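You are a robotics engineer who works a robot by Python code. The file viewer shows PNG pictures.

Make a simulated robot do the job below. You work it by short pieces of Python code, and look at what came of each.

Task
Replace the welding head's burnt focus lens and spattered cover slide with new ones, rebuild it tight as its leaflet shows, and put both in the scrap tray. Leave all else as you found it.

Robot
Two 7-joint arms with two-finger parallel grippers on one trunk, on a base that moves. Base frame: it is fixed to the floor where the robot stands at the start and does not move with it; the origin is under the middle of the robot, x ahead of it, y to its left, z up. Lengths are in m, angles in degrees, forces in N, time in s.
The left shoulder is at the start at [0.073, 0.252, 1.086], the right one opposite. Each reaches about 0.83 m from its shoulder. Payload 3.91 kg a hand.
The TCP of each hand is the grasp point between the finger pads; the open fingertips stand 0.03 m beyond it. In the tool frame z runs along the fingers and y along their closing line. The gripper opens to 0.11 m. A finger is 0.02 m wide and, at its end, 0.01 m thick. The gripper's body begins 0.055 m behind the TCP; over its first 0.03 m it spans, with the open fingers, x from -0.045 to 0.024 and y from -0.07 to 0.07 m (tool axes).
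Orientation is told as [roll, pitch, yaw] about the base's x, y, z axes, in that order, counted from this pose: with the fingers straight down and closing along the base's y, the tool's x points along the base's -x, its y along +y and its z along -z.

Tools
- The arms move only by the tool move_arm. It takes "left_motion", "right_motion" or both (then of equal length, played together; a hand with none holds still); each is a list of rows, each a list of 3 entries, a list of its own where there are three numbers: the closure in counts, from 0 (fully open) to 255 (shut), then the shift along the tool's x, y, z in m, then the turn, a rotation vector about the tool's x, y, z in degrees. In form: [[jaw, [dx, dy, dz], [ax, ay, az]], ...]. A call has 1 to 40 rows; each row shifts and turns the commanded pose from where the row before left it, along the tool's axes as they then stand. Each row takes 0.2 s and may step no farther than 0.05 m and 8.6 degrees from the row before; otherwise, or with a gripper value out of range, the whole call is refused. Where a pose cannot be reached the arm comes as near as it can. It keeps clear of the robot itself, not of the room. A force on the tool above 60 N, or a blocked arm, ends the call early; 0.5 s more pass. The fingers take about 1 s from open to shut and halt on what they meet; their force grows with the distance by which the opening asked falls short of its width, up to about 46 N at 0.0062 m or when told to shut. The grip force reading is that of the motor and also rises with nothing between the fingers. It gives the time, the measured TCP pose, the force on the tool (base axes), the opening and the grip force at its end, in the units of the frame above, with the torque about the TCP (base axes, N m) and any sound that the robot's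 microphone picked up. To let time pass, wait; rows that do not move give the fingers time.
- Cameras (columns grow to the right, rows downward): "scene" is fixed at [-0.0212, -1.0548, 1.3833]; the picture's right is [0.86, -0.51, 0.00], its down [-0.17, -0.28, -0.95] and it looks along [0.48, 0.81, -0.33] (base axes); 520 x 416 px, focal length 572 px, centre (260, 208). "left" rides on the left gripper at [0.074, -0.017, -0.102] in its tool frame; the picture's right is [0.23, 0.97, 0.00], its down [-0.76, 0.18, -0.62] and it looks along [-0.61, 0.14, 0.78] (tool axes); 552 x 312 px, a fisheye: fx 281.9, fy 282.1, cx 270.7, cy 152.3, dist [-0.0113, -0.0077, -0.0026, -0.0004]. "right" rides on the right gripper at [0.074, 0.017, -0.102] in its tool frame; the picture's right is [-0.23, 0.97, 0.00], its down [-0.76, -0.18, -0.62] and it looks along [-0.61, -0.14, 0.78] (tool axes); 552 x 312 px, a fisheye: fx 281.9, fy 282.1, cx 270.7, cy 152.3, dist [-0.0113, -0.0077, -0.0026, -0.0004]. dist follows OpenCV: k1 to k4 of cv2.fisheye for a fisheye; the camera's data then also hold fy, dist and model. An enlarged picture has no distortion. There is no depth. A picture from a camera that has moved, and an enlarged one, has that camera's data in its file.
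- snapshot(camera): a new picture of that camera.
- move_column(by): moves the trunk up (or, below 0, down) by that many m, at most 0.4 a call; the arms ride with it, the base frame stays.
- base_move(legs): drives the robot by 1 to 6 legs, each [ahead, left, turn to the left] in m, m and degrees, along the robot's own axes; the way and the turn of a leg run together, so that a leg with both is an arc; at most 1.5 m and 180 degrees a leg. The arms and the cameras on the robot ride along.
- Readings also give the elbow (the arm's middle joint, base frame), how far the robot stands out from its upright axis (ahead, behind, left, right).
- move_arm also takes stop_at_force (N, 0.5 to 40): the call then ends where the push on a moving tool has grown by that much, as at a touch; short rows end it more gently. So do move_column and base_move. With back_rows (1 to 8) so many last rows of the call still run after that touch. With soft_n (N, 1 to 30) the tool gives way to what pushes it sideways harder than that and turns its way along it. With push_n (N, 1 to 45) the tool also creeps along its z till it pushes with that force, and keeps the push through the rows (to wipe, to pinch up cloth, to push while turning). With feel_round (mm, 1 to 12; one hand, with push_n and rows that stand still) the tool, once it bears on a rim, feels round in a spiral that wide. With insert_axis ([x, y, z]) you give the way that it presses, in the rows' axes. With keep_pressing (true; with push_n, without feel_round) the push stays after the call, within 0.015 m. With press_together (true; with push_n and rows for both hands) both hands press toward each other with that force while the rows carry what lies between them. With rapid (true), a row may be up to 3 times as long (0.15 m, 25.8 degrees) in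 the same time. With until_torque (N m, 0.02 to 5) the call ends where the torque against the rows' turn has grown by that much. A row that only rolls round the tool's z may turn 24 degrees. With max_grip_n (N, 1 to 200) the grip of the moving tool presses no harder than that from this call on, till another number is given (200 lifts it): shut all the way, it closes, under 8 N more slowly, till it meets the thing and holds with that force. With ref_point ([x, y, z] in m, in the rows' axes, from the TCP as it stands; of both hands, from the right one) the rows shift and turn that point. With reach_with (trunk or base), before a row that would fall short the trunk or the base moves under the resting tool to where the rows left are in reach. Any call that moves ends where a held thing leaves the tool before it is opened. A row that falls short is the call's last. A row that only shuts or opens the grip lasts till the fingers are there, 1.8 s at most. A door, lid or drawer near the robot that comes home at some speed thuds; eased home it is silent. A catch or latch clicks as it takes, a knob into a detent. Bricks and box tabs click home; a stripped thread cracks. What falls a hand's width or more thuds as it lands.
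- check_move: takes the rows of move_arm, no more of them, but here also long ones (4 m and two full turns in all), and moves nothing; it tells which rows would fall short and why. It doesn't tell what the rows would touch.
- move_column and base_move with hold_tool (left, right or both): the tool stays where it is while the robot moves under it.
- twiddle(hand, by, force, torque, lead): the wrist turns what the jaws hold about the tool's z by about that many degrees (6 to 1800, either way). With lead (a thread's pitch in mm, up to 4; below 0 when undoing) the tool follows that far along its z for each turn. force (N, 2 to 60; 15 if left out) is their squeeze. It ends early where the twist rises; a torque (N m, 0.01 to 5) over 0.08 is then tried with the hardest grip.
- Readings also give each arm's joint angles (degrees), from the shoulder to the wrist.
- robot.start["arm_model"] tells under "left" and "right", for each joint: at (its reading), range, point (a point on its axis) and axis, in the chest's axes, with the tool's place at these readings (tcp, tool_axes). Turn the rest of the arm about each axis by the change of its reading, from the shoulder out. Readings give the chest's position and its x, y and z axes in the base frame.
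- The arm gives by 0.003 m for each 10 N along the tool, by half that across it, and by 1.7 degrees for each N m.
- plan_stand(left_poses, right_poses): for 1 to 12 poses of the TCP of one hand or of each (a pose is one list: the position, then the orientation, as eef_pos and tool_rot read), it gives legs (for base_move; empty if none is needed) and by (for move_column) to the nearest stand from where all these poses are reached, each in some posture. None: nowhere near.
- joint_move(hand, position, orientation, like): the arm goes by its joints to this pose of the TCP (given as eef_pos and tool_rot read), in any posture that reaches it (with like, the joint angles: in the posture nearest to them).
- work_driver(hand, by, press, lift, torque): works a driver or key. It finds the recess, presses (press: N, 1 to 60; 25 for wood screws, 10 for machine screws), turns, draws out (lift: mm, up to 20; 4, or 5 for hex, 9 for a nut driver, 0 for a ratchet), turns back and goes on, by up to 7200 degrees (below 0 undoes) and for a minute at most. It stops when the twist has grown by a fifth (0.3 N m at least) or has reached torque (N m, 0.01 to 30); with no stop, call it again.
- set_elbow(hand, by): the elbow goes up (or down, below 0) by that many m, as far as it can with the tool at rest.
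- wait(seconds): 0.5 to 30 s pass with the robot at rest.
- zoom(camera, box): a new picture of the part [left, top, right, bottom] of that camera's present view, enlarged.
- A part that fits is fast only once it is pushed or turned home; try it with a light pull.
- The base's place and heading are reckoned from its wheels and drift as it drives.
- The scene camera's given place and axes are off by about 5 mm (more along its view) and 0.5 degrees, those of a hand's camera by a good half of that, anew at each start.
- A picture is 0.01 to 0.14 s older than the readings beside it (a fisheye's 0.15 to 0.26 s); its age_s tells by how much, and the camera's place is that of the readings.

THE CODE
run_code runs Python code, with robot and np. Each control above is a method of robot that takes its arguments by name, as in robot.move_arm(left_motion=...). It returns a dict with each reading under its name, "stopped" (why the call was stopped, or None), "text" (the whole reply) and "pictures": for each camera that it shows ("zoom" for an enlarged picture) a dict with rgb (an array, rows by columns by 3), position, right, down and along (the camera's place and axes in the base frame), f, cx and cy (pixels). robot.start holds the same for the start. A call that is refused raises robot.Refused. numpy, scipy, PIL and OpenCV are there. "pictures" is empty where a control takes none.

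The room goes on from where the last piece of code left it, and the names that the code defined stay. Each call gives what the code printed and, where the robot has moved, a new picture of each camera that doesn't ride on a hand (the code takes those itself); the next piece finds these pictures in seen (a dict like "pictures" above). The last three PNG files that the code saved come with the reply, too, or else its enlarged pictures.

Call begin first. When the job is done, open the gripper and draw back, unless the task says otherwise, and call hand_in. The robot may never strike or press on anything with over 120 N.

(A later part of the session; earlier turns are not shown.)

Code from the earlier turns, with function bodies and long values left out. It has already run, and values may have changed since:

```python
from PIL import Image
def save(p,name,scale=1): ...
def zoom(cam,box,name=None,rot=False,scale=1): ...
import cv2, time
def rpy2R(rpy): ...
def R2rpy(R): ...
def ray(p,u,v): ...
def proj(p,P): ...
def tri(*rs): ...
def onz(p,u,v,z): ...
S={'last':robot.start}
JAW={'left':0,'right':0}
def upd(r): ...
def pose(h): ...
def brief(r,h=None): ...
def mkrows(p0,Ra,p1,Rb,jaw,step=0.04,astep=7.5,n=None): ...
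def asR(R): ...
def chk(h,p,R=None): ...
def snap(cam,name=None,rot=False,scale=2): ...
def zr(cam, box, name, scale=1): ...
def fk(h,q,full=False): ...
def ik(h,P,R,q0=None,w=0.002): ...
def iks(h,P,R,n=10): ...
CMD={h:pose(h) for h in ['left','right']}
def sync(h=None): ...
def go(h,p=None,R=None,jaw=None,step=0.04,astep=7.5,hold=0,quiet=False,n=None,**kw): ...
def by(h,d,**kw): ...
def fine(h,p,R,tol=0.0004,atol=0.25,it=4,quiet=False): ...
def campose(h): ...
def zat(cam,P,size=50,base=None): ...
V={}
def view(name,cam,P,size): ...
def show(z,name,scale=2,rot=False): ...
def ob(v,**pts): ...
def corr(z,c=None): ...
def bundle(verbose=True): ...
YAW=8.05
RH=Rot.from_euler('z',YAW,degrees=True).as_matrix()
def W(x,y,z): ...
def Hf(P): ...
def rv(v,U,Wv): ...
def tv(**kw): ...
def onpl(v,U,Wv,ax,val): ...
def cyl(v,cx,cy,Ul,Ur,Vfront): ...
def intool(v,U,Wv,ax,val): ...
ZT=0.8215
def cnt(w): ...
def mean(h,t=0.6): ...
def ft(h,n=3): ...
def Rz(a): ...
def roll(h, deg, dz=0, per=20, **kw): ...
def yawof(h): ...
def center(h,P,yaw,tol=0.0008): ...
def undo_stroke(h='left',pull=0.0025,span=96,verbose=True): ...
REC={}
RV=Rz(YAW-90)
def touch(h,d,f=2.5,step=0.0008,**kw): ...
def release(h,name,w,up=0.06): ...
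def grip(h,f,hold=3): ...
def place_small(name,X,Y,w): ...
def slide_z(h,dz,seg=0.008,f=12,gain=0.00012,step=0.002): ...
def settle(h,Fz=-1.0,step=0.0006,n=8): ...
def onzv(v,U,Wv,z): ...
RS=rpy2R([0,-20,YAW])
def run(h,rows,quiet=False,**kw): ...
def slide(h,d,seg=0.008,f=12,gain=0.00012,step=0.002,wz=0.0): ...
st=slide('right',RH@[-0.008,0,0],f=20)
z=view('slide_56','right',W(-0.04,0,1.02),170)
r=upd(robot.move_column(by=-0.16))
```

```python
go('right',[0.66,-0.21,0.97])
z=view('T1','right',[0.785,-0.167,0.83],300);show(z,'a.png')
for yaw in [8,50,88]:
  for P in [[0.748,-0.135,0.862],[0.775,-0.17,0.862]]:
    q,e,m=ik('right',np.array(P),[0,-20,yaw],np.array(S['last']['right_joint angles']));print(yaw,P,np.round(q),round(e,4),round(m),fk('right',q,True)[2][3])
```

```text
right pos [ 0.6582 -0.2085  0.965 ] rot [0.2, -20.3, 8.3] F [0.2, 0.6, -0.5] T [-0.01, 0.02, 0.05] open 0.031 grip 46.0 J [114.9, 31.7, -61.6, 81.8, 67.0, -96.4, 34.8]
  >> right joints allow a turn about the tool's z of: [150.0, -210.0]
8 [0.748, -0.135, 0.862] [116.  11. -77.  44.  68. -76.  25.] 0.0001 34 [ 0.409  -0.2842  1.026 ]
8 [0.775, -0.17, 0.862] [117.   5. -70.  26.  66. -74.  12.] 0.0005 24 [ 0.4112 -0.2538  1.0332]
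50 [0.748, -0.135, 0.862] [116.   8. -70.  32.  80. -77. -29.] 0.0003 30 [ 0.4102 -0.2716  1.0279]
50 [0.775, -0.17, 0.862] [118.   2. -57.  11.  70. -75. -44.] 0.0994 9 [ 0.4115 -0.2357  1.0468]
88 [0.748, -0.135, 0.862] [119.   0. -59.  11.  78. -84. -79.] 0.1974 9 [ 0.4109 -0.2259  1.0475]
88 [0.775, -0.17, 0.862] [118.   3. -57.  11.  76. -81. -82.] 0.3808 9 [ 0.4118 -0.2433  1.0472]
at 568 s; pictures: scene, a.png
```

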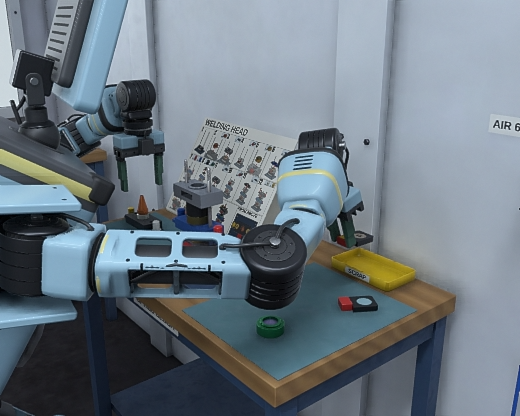

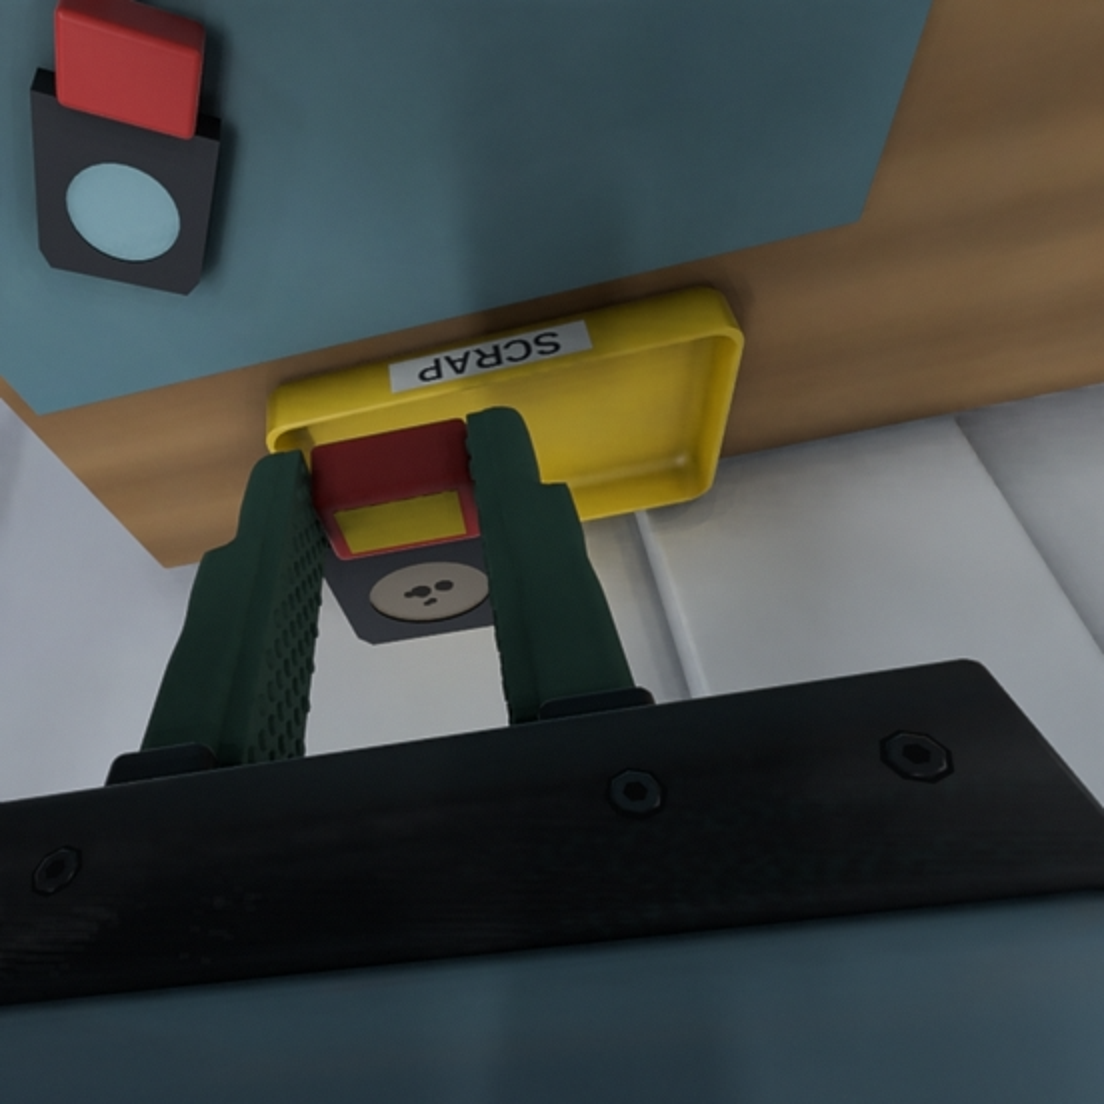

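```python
print('front bottom',onpl('T1',500,334,2,ZT-0.001),onpl('T1',680,291,2,ZT-0.001))
print('label corner',tv(T1=(584,321),S4=(212,486)),tv(T1=(591,348),S4=(214,428)),tv(T1=(390,393),S4=(463,539)))
for zt in [0.8445,0.8465]:
    print(zt,'front inner',onpl('T1',600,362,2,zt),onpl('T1',350,415,2,zt),'back',onpl('T1',640,505,2,zt),'left',onpl('T1',724,420,2,zt),'right',onpl('T1',277,440,2,zt))
    print('   scene front inner',onpl('S4',350,462,2,zt),'back inner',onpl('S4',640,352,2,zt),'left',onpl('S4',220,283,2,zt),'right',onpl('S4',800,532,2,zt))
```

```text
front bottom [ 0.2671 -0.2208  0.8205] [ 0.2668 -0.1561  0.8205]
label corner (array([ 0.2642, -0.1912,  0.8263]), array([0.4, 0.4])) (array([ 0.2631, -0.1919,  0.8408]), array([0.5, 0.5])) (array([ 0.2621, -0.2632,  0.8416]), array([0.4, 0.4]))
0.8445 front inner [ 0.2677 -0.1898  0.8445] [ 0.2659 -0.2792  0.8445] back [ 0.3621 -0.1716  0.8445] left [ 0.3142 -0.1419  0.8445] right [ 0.2702 -0.3086  0.8445]
   scene front inner [ 0.2663 -0.2275  0.8445] back inner [ 0.359  -0.2291  0.8445] left [ 0.3145 -0.1444  0.8445] right [ 0.3136 -0.3087  0.8445]
0.8465 front inner [ 0.2656 -0.1903  0.8465] [ 0.2638 -0.2788  0.8465] back [ 0.359  -0.1722  0.8465] left [ 0.3116 -0.1428  0.8465] right [ 0.2681 -0.3079  0.8465]
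   scene front inner [ 0.263  -0.2303  0.8465] back inner [ 0.3554 -0.2319  0.8465] left [ 0.3111 -0.1476  0.8465] right [ 0.3101 -0.3113  0.8465]
at 568 s; pictures: none, as the robot has not moved
```

```python
go('right',W(0.279,-0.187,0.92),RS,quiet=True); sync('right')
go('right',W(0.279,-0.187,0.893),RS,hold=1,quiet=True); fine('right',W(0.279,-0.187,0.89),RS,tol=0.0015,atol=0.8,it=2)
show(zat('scene',W(0.31,-0.2,0.86),90),'a.png')
touch('right',[0,0,-0.04],f=3,step=0.001)
show(zat('scene',W(0.31,-0.2,0.86),90),'b.png')
snap('right','c.png',rot=True)
```

```text
fine 1 err mm [ 0.9945 -1.5305  0.2   ] rot [  0.2 -20.3   7.6] cmd-meas [-0.5856 -1.1408  2.    ]
touch [ 0.2811 -0.189   0.8596] F [0.5, -0.4, 0.4] open 0.031 []
at 580 s; pictures: scene, a.png, b.png, c.png
```

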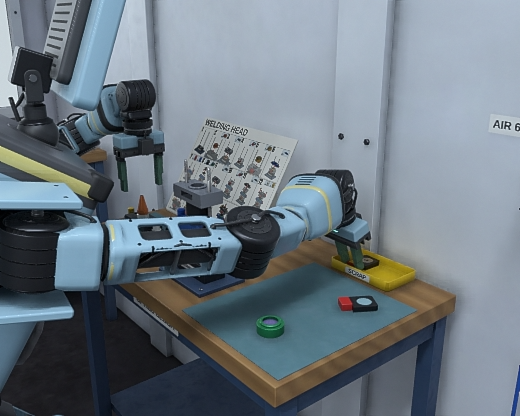

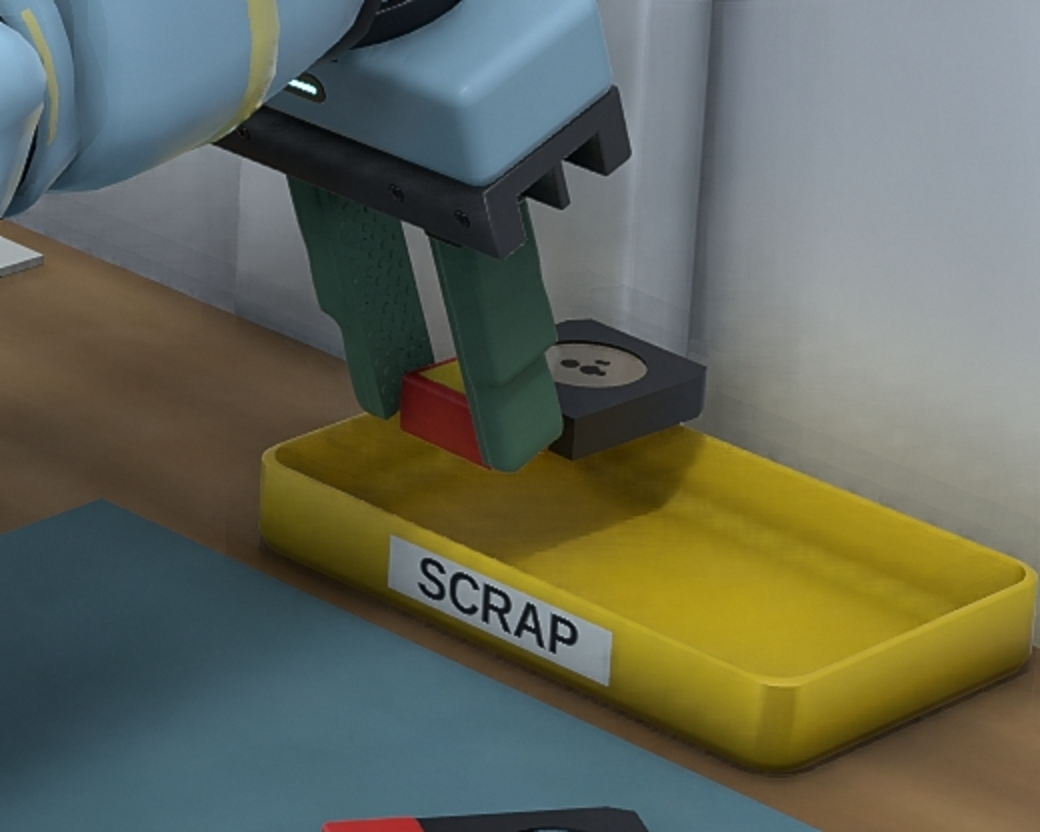

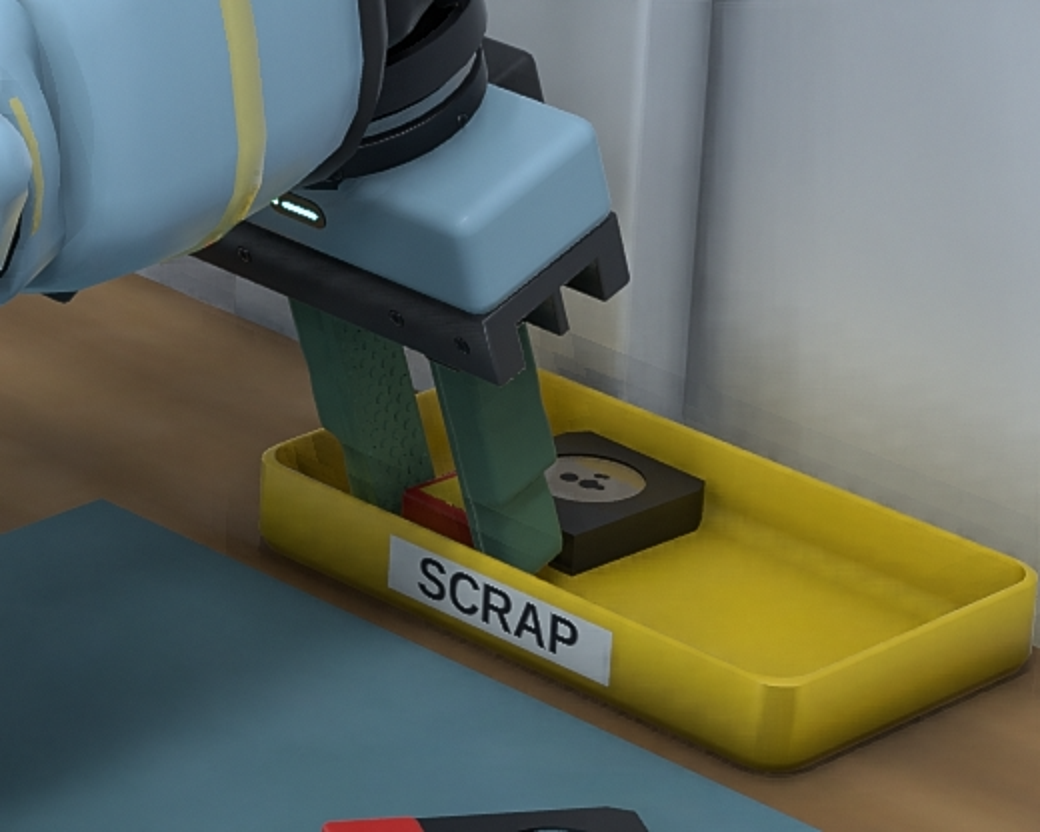

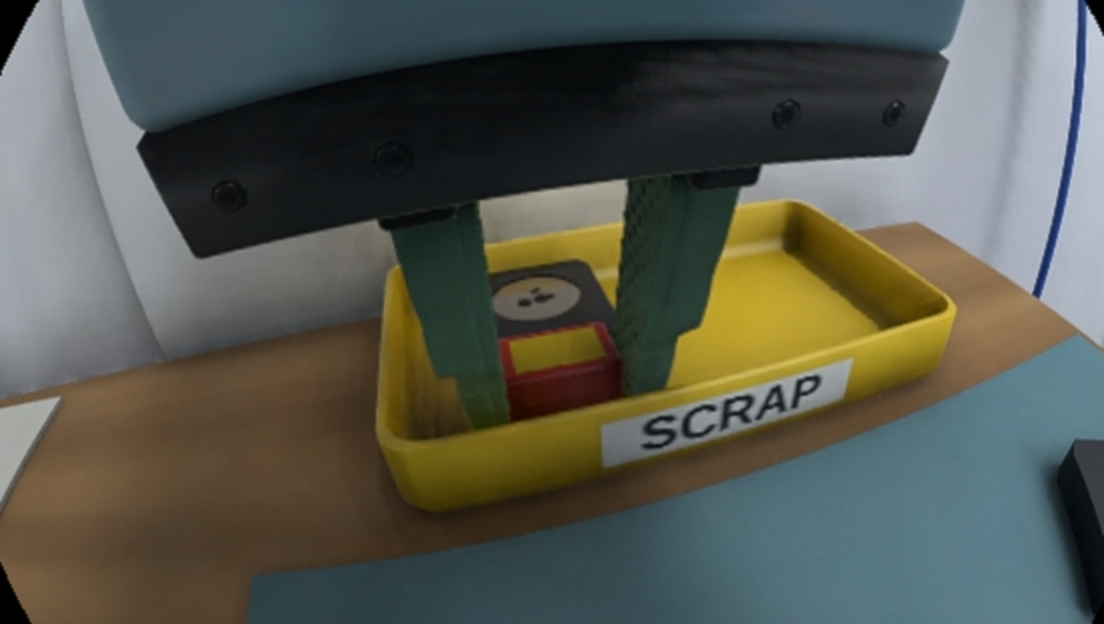

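```python
release('right','oldslide',0.043,up=0.07)
go('right',[0.58,-0.28,0.96],quiet=True)
r=upd(robot.move_column(by=0.16)); sync(); brief(r); print(r['chest position'],r['robot x, y, heading'])
go('right',[0.48,-0.36,0.98],rpy2R([0,-30,15]),quiet=True)
go('right',[0.33,-0.42,0.94],rpy2R([0,-28,20]))
go('left',W(0,0.1,1.17),RV,jaw=cnt(0.075),quiet=True)
go('left',W(0.001,0,1.15),RV,quiet=True);sync('left')
go('left',W(0.001,0,1.085),hold=1,quiet=True)
center('left',W(0.001,0,1.08),YAW-90)
touch('left',[0,0,1.043-pose('left')[0][2]],f=4,step=0.003)
z=zat('scene',W(0,0.0,1.05),90);show(z,'c.png')
snap('left','a.png',rot=True)
```

```text
left pos [0.3943 0.229  1.1699] rot [-0.1, 0.1, -81.8] F [-0.6, -0.7, -0.2] T [0.0, -0.05, 0.02] open 0.0795 grip 0.1 J [100.3, 47.3, -60.4, 116.4, 99.7, -115.0, -11.2]
right pos [ 0.5811 -0.28    1.1181] rot [0.2, -19.9, 7.7] F [0.7, 0.3, 0.0] T [0.01, 0.02, -0.01] open 0.043 grip 0.0 J [83.0, 38.0, -44.0, 90.4, 59.9, -103.5, 28.2]
[0.0094, 0.0, 1.235] [-0.0016, 0.0006, 0.0]
right pos [ 0.3315 -0.4199  0.9424] rot [0.1, -28.0, 19.8] F [0.3, 0.9, 0.5] T [-0.01, -0.01, 0.0] open 0.043 grip 0.0 J [24.3, 105.0, -45.8, 131.6, 58.4, -28.2, 33.0]
  >> right joints allow a turn about the tool's z of: [140.0, -340.0]
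NO touch [ 0.0041 -0.0016  1.0409] F [0.3, -0.2, -0.9] open 0.0745 []
at 598 s; pictures: scene, c.png, a.png
```

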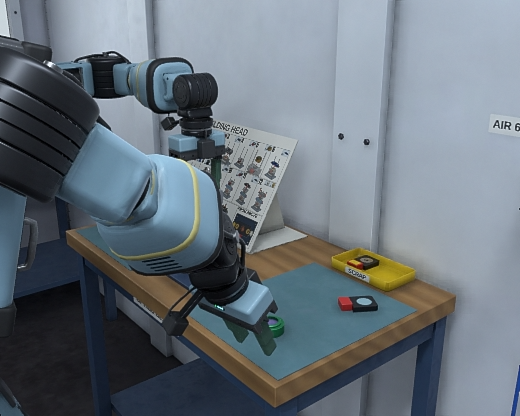

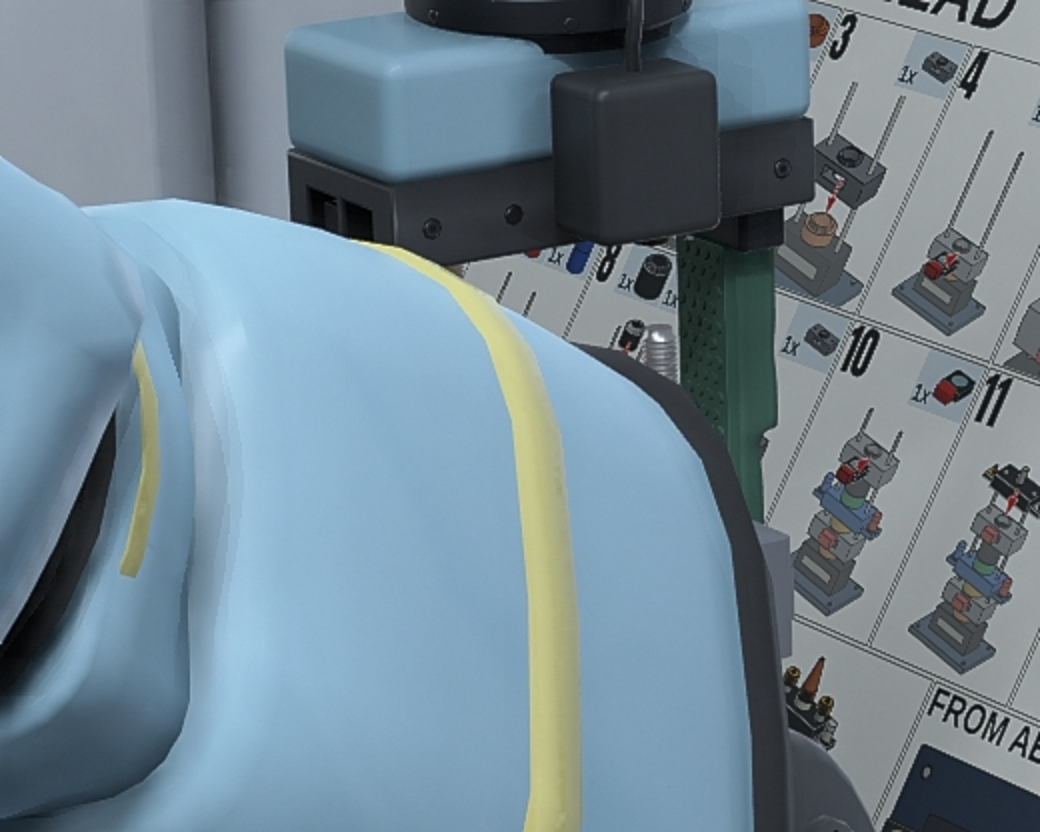

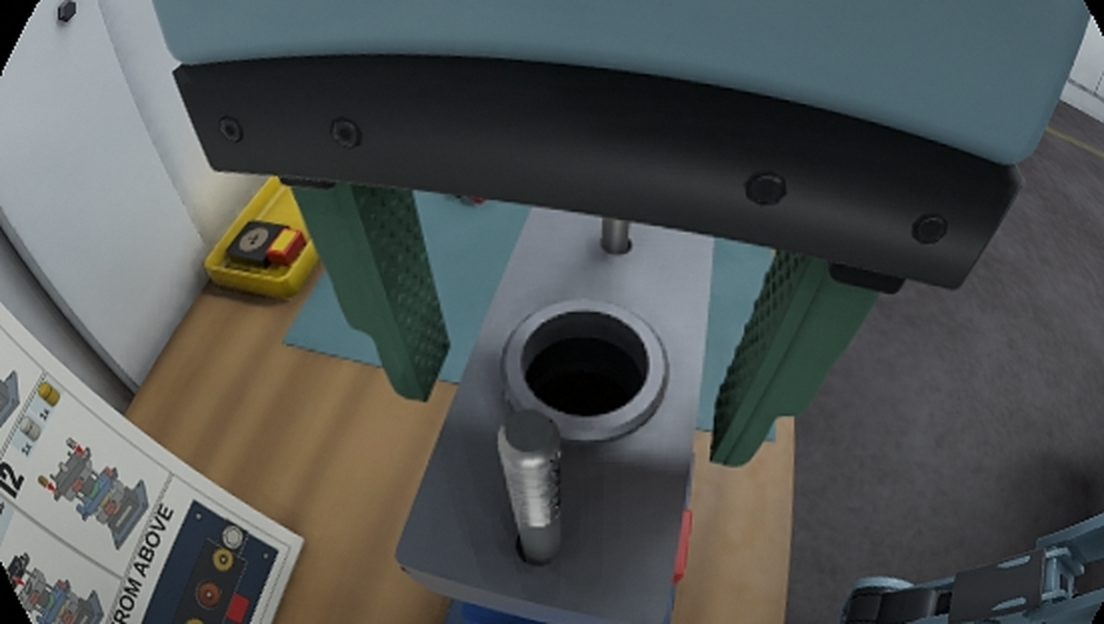

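```python
go('right',[0.27,-0.44,0.92],rpy2R([0,-22,20]),quiet=True)
r=upd(robot.set_elbow(hand='right',by=-0.15)); sync('right'); brief(r,'right');print(r['right_elbow'])
by('left',W(0.0012,0,1.0368)-pose('left')[0],hold=1,step=0.003)
print(Hf(pose('left')[0]))
z=zat('scene',W(0,0.0,1.05),90);show(z,'c.png')
```

```text
right pos [ 0.271  -0.4411  0.9218] rot [0.2, -22.2, 19.9] F [-0.1, -0.1, -0.5] T [-0.03, 0.0, 0.0] open 0.043 grip 0.0 J [121.6, 114.6, -131.0, 133.9, 64.9, -55.2, 5.5]
[-0.0785, -0.5637, 1.1789]
left pos [0.4485 0.0187 1.037 ] rot [0.0, -0.1, -82.1] F [0.4, -0.2, 0.5] T [0.01, -0.02, -0.01] open 0.0745 grip 0.0 J [105.2, 15.7, -91.6, 94.1, 90.6, -88.6, -3.8]
  >> left joints allow a turn about the tool's z of: [160.0, -170.0]
[0.0025 0.0007 1.037 ]
at 602 s; pictures: scene, c.png
```

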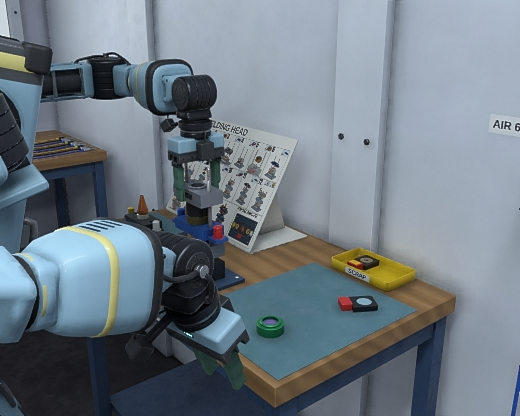

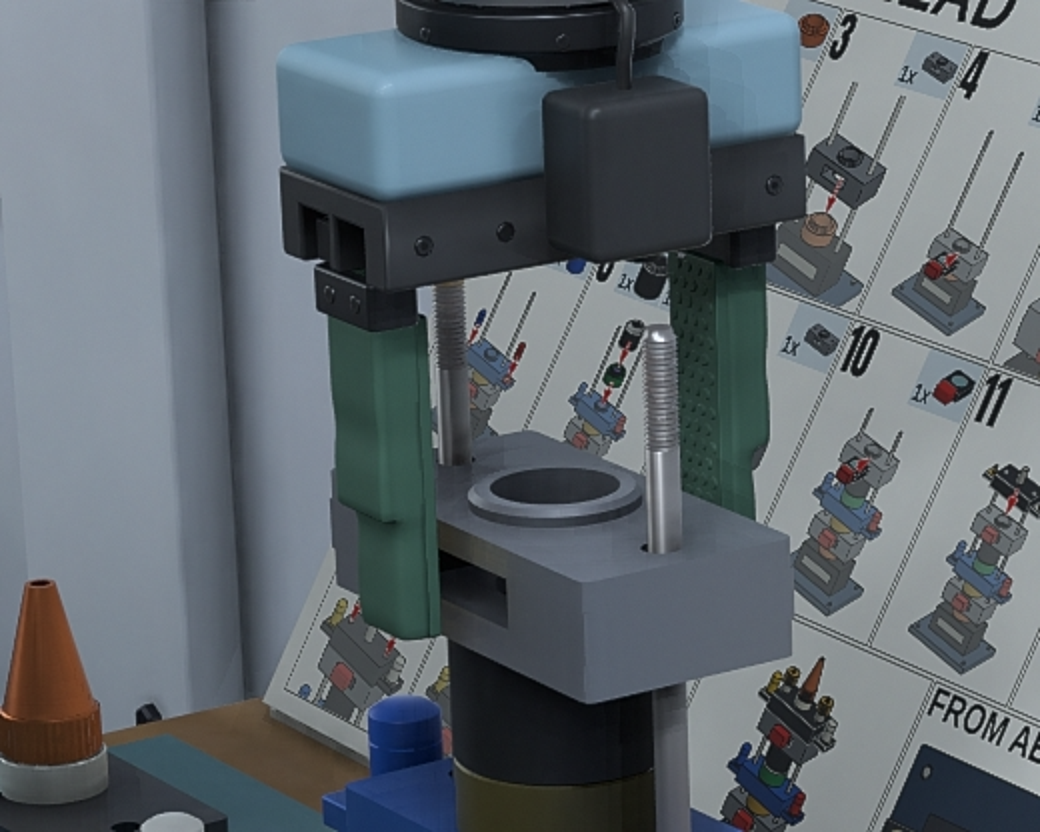

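```python
F=grip('left',200)
by('left',[F[0]*0.00012,F[1]*0.00012,0],quiet=True)
REC['block_on']=pose('left');V['block_on']=zat('left',pose('left')[0]-[0,0,0.01],200)
st=slide('left',[0,0,0.072],wz=0); assert st is None
REC['block_72']=pose('left');V['block_72s']=zat('scene',W(0,0.0,1.08),90);show(V['block_72s'],'a.png')
V['block_72']=zat('left',pose('left')[0]-[0,0,0.01],200);show(V['block_72'],'b.png')
```

```text
grip open 0.0555 force 46.0 F [ 0.1229  0.0836 -0.17  ] T [0.01, -0.03, 0.0] at [0.0019 0.0001 1.0364] [-0.1, -0.1, -82.1]
[-0.0005  0.0007  1.0449] [-0.1, -0.1, -82.1] F [ 0.4 -2.3 -2.7] T [-0.04, -0.04, 0.03] 0.0555  
[ 0.0005 -0.0005  1.0515] [-0.1, -0.1, -82.1] F [-0.3  0.5 -2.8] T [0.0, 0.01, -0.01] 0.0555  
[0.0013 0.0009 1.0612] [-0.1, -0.1, -82.1] F [-0.2 -0.3 -3.3] T [-0.03, 0.01, -0.03] 0.0555  
[0.0021 0.0001 1.0681] [-0.1, -0.1, -82.1] F [ 0.2  0.1 -2.8] T [-0.03, -0.02, 0.0] 0.0555  
[0.0005 0.0007 1.0773] [-0.1, -0.1, -82.1] F [-0.   0.1 -3.3] T [0.0, -0.01, 0.0] 0.0555  
[0.0008 0.0006 1.0857] [-0.1, -0.2, -82.1] F [-0.5 -1.1 -3.5] T [-0.02, -0.02, 0.01] 0.0555  
[-0.0001 -0.0003  1.0927] [-0.1, -0.1, -82.1] F [-0.1  0.1 -2.8] T [0.03, 0.01, -0.01] 0.0555  
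[0.0014 0.0009 1.1011] [-0.1, -0.1, -82.1] F [-0.2  0.2 -3.3] T [-0.01, -0.01, 0.01] 0.0555  
[ 0.0011 -0.0001  1.1093] [-0.1, -0.1, -82.1] F [-0.3 -0.2 -3.6] T [0.03, -0.03, 0.01] 0.0555
at 622 s; pictures: scene, a.png, b.png
```

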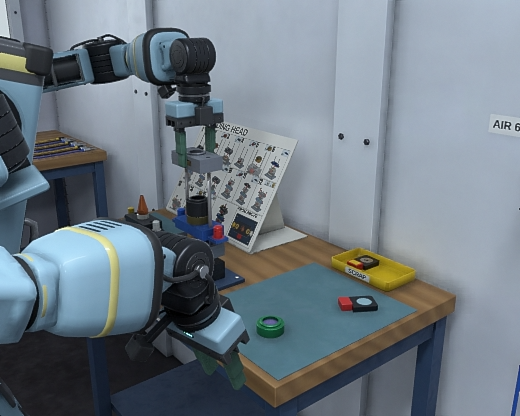

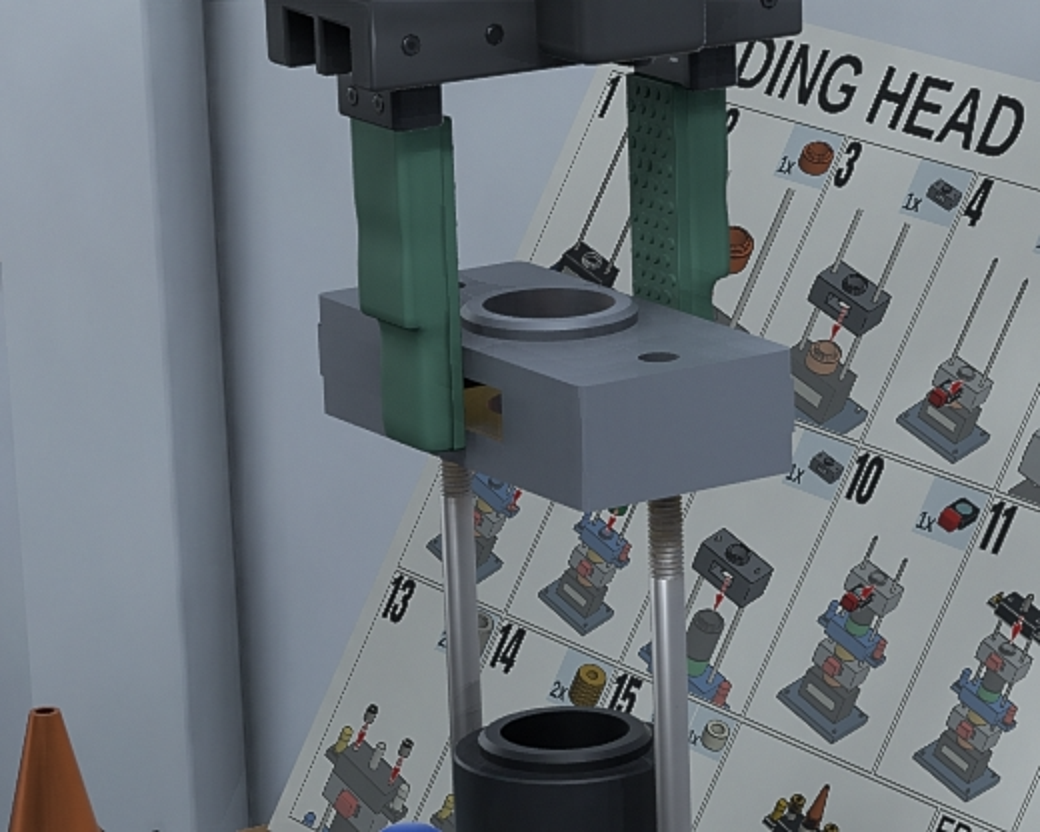

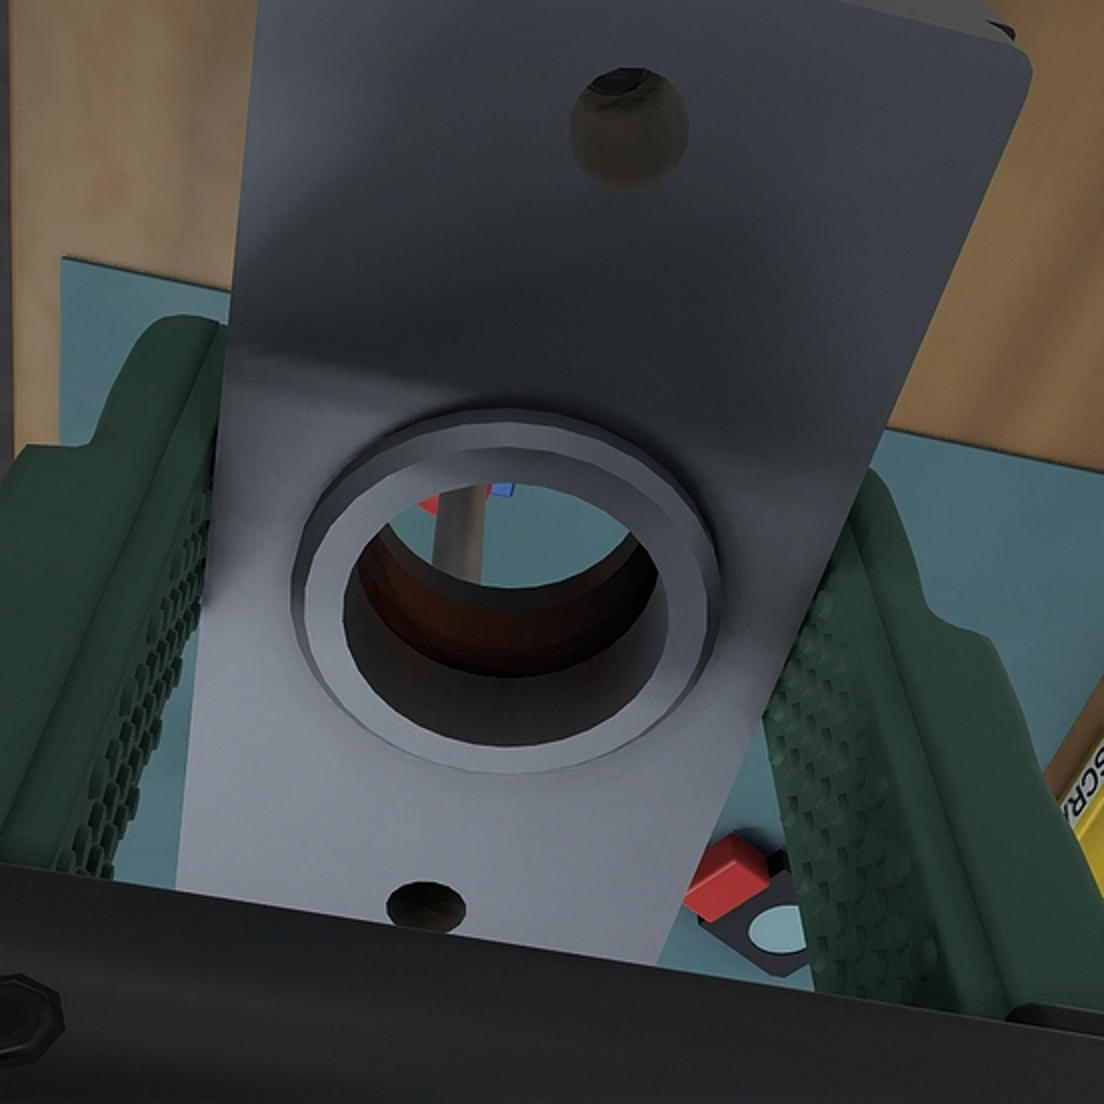

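```python
st=slide('left',[0,0,0.016]); assert st is None
by('left',[0,0,0.03],step=0.015,quiet=True)
go('left',W(0.02,0.25,1.15),step=0.025,quiet=True)
go('left',W(0.02,0.27,1.12),step=0.025)
RL=rpy2R([0,-40,YAW])
go('right',[0.46,-0.38,1.0],rpy2R([0,-30,12]),jaw=cnt(0.058))
chk('right',[0.44,-0.20,1.03],RL)
go('right',[0.44,-0.20,1.03],RL)
chk('right',W(-0.085,-0.08,1.02),RL)
```

```text
[0.0009 0.0006 1.1165] [-0.1, -0.1, -82.1] F [-0.2  0.3 -2.6] T [-0.02, -0.01, 0.03] 0.0555  
[0.0026 0.0003 1.1253] [-0.1, -0.1, -82.1] F [-0.1 -0.  -3. ] T [0.0, -0.01, 0.0] 0.0555  
left pos [0.428  0.2901 1.1209] rot [0.0, 0.0, -82.1] F [0.0, -0.6, -3.2] T [0.0, 0.0, -0.02] open 0.0555 grip 46.0 J [110.0, 57.9, -83.1, 111.7, 97.2, -99.7, -27.5]
  >> left joints allow a turn about the tool's z of: [140.0, -200.0]
right pos [ 0.4574 -0.3777  0.9997] rot [-0.1, -29.9, 12.7] F [-0.9, 1.0, 0.3] T [-0.02, 0.03, 0.0] open 0.0581 grip 0.1 J [121.1, 78.3, -120.3, 120.0, 67.7, -50.9, 37.1]
  >> right joints allow a turn about the tool's z of: [130.0, -210.0]
every row is in reach
right pos [ 0.4409 -0.2001  1.0278] rot [-0.2, -40.1, 8.2] F [0.6, 0.7, 0.1] T [-0.01, 0.01, 0.02] open 0.0581 grip 0.1 J [112.1, 54.5, -111.5, 135.7, 40.9, -68.9, 86.1]
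  >> right joints allow a turn about the tool's z of: [180.0, -280.0]
every row is in reach
at 633 s; pictures: scene
```

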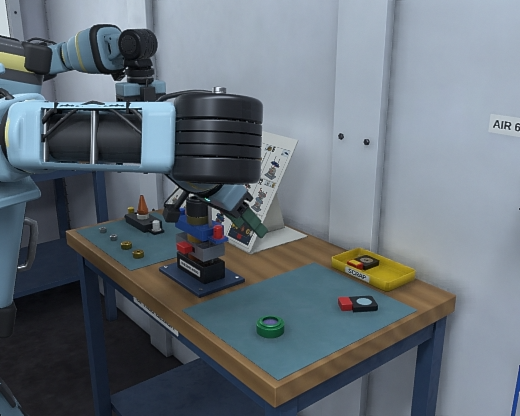

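```python
go('right',W(-0.07,-0.10,1.02),RL,jaw=cnt(0.054),quiet=True)
go('right',W(-0.065,0.001,1.008),RL); sync('right')
go('right',W(-0.05,0.001,1.0064),RL,hold=1,quiet=True);fine('right',W(-0.05,0.001,1.0064),RL,tol=0.001,atol=0.5)
z=view('R9','right',W(-0.01,0,0.985),200);show(z,'a.png')
show(zat('scene',W(-0.02,0,1.0),80),'b.png')
def overlay(z,pts,name,col=(255,0,0)):
    im=cv2.resize(z['rgb'],None,fx=2,fy=2,interpolation=cv2.INTER_CUBIC);c=corr(z)
    for P in pts:
        u,v=(proj(c,P)+0.25)*2;cv2.circle(im,(int(round(u*4)),int(round(v*4))),6,col,-1,cv2.LINE_AA,2)
    Image.fromarray(im).save(name)
def ring(x,y,z,r,n=36): return [W(x+r*np.cos(a),y+r*np.sin(a),z) for a in np.linspace(0,2*np.pi,n,endpoint=False)]
overlay(z,ring(0,0,0.954,0.025)+ring(0,0,0.9713,0.025)+ring(0,0,1.004,0.025)+ring(0,0.044,0.954,0.004,10)+ring(0,-0.044,0.954,0.004,10),'a.png')
```

```text
right pos [0.3784 0.0116 1.0046] rot [0.0, -40.2, 8.0] F [0.4, 0.0, -0.2] T [-0.01, 0.01, -0.01] open 0.054 grip 0.1 J [103.6, 11.1, -104.8, 125.7, 42.5, -92.2, 111.0]
  >> right joints allow a turn about the tool's z of: [140.0, -160.0]
fine 3 err mm [-0.4204 -0.7057 -0.8   ] rot [ -0.1 -40.    8.3] cmd-meas [-0.1542  0.404  -1.28  ]
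at 640 s; pictures: scene, b.png, a.png
```

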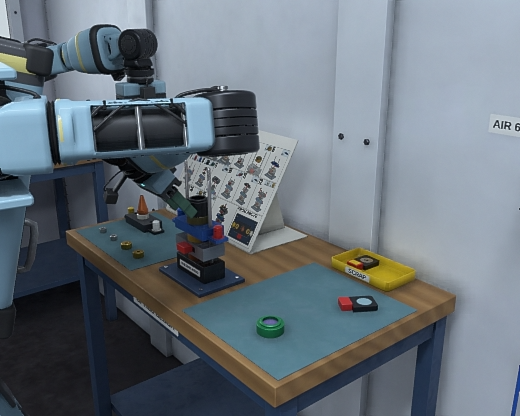

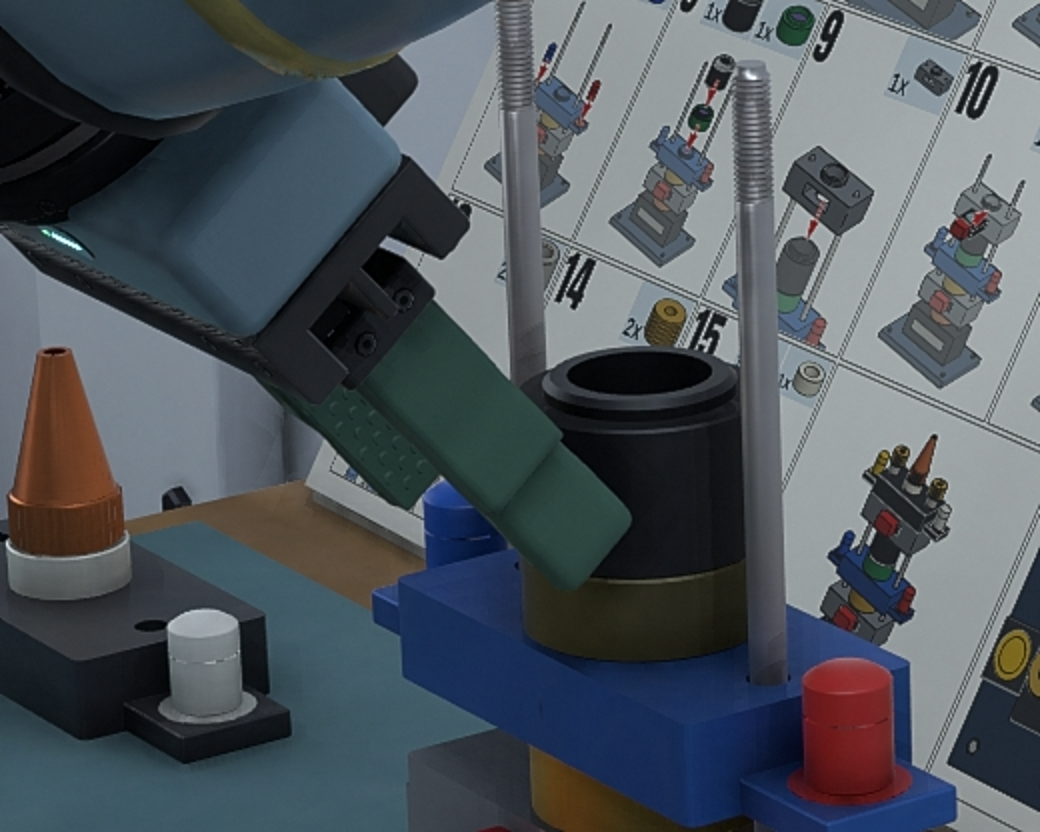

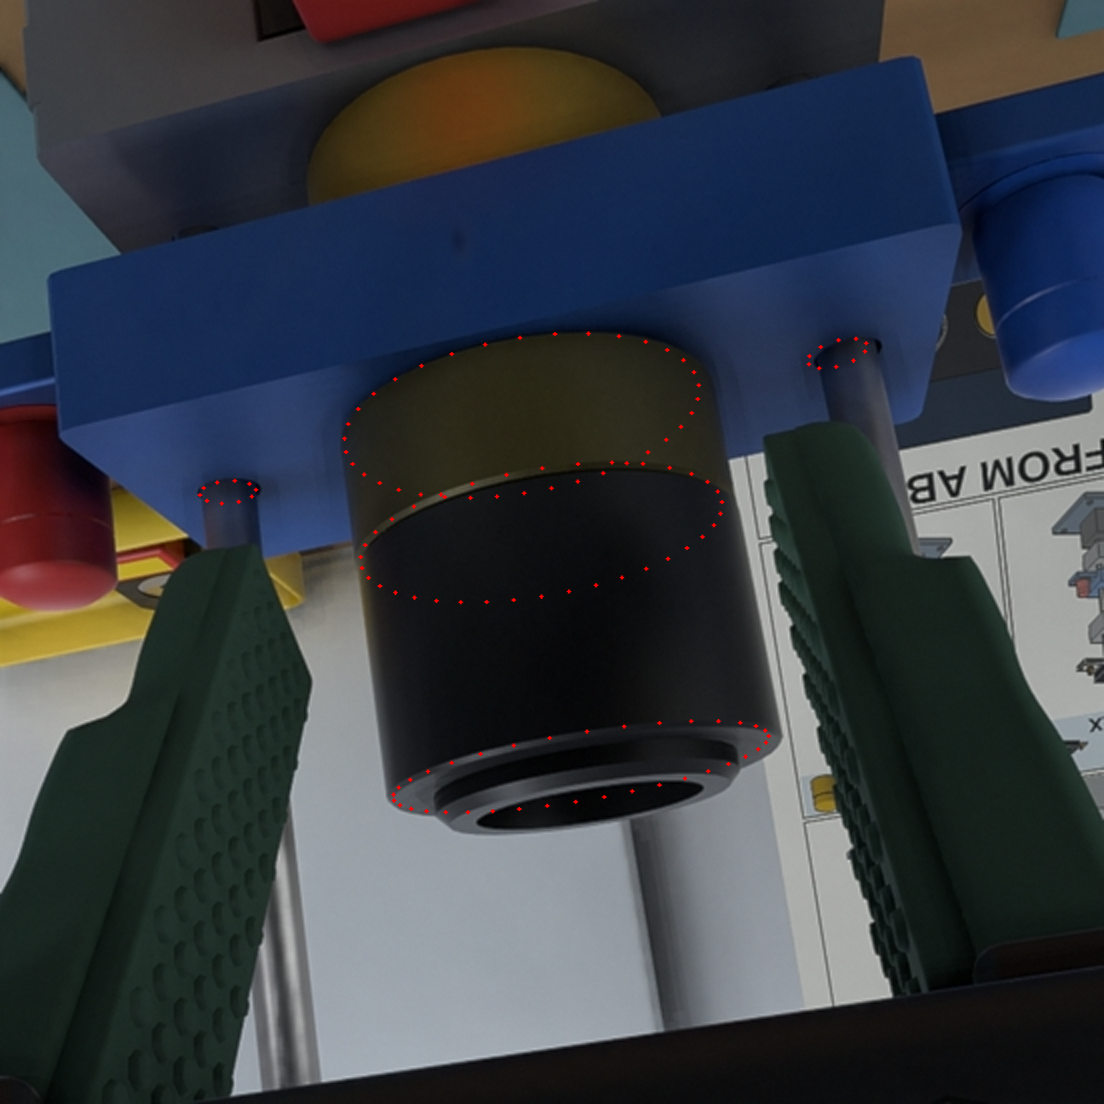

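```python
go('right',jaw=cnt(0.062),hold=1,quiet=True);go('right',jaw=cnt(0.0555),hold=2)
st=slide('right',RH@[0.0335,0,0],f=4,seg=0.0085)
z=view('R10','right',W(-0.01,0,0.985),200);show(z,'a.png')
show(zat('scene',W(-0.02,0,1.0),80),'b.png')
```

```text
right pos [0.3965 0.0111 1.0055] rot [0.0, -39.9, 8.2] F [1.2, 0.3, 0.4] T [0.0, -0.01, 0.02] open 0.0561 grip 0.1 J [104.7, 12.3, -104.9, 123.4, 43.2, -89.2, 108.4]
  >> right joints allow a turn about the tool's z of: [140.0, -160.0]
[-0.041   0.0006  1.0046] [0.0, -39.9, 8.2] F [0.  0.2 0.1] T [0.0, 0.01, 0.01] 0.0561  
[-0.0317  0.0011  1.005 ] [0.0, -39.9, 8.2] F [-0.2 -0.2  0.1] T [0.0, -0.03, -0.01] 0.0561  
[-0.0255  0.0015  1.0053] [-0.1, -40.0, 8.2] F [-0.1 -0.9  0. ] T [0.01, 0.0, -0.04] 0.0558 STOP
at 648 s; pictures: scene, a.png, b.png
```

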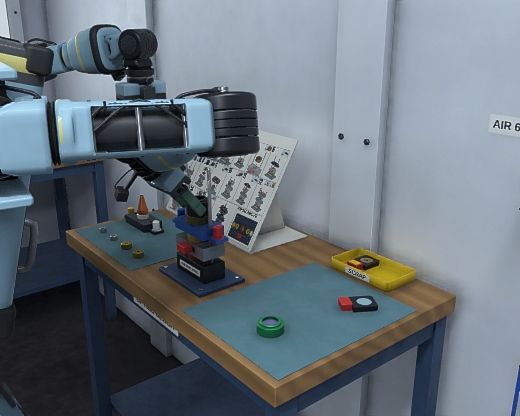

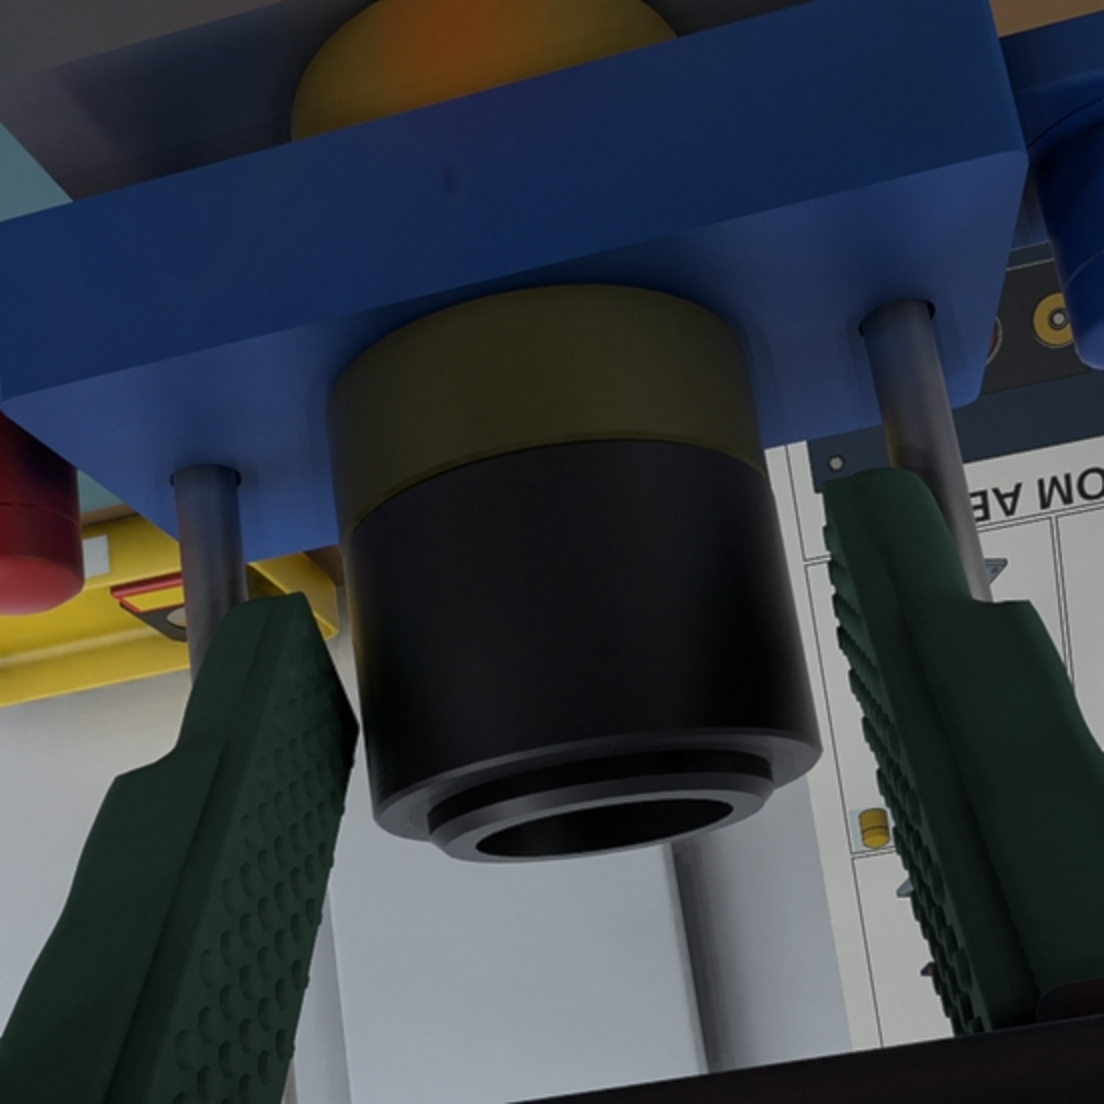

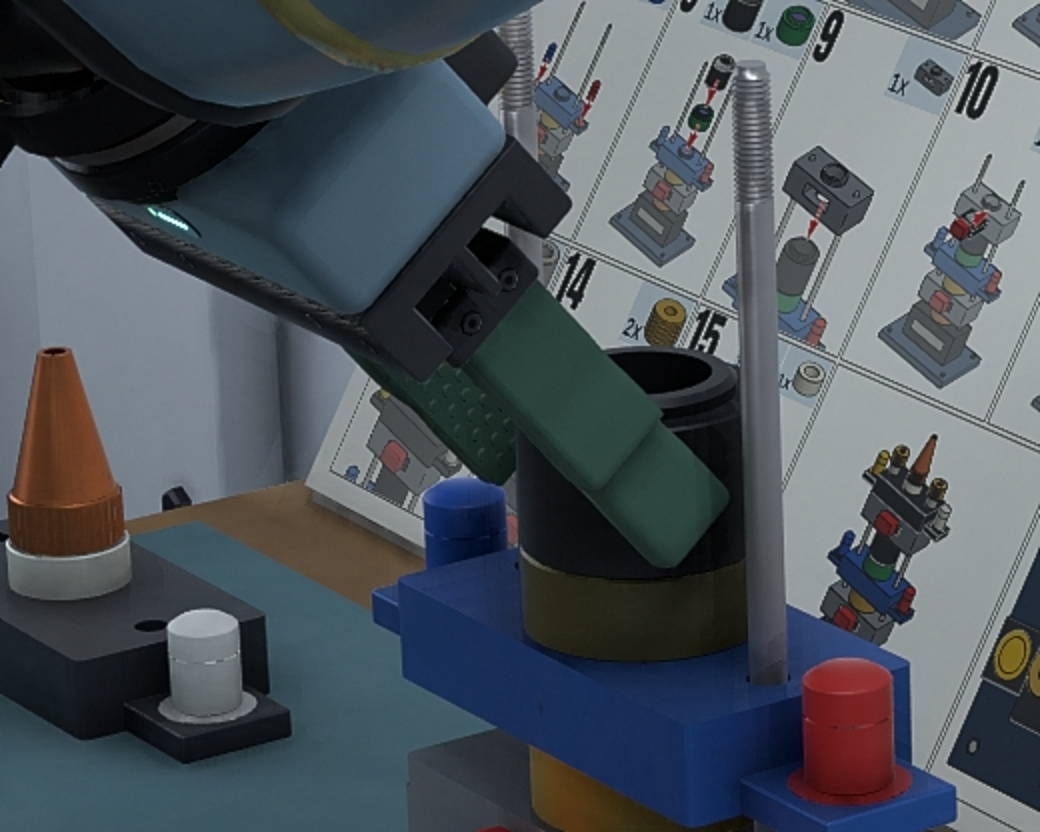

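```python
by('right',RH@[0,-0.0013,0],hold=1,quiet=True);print(Hf(pose('right')[0]),mean('right'))
st=slide('right',RH@[-0.0165-Hf(pose('right')[0])[0],0,0.001],f=5,seg=0.0045,step=0.001)
z=view('R10','right',W(-0.01,0,0.985),200);show(z,'a.png')
show(zat('scene',W(-0.02,0,1.0),80),'b.png')
```

```text
[-0.0273 -0.0001  1.0058] [ 0.18  0.05 -0.05]
[-0.0235 -0.0014  1.0055] [-0.1, -39.8, 8.2] F [ 0.2 -0.1  0.2] T [0.0, 0.01, 0.01] 0.0559  
[-0.0203  0.      1.0079] [-0.1, -39.9, 8.3] F [ 0.2  0.  -0.4] T [0.02, 0.02, -0.01] 0.0559  
[-0.0173 -0.0015  1.0069] [0.0, -39.8, 8.3] F [ 0.3 -0.3 -0.1] T [-0.01, -0.03, 0.03] 0.0559
at 654 s; pictures: scene, a.png, b.png
```

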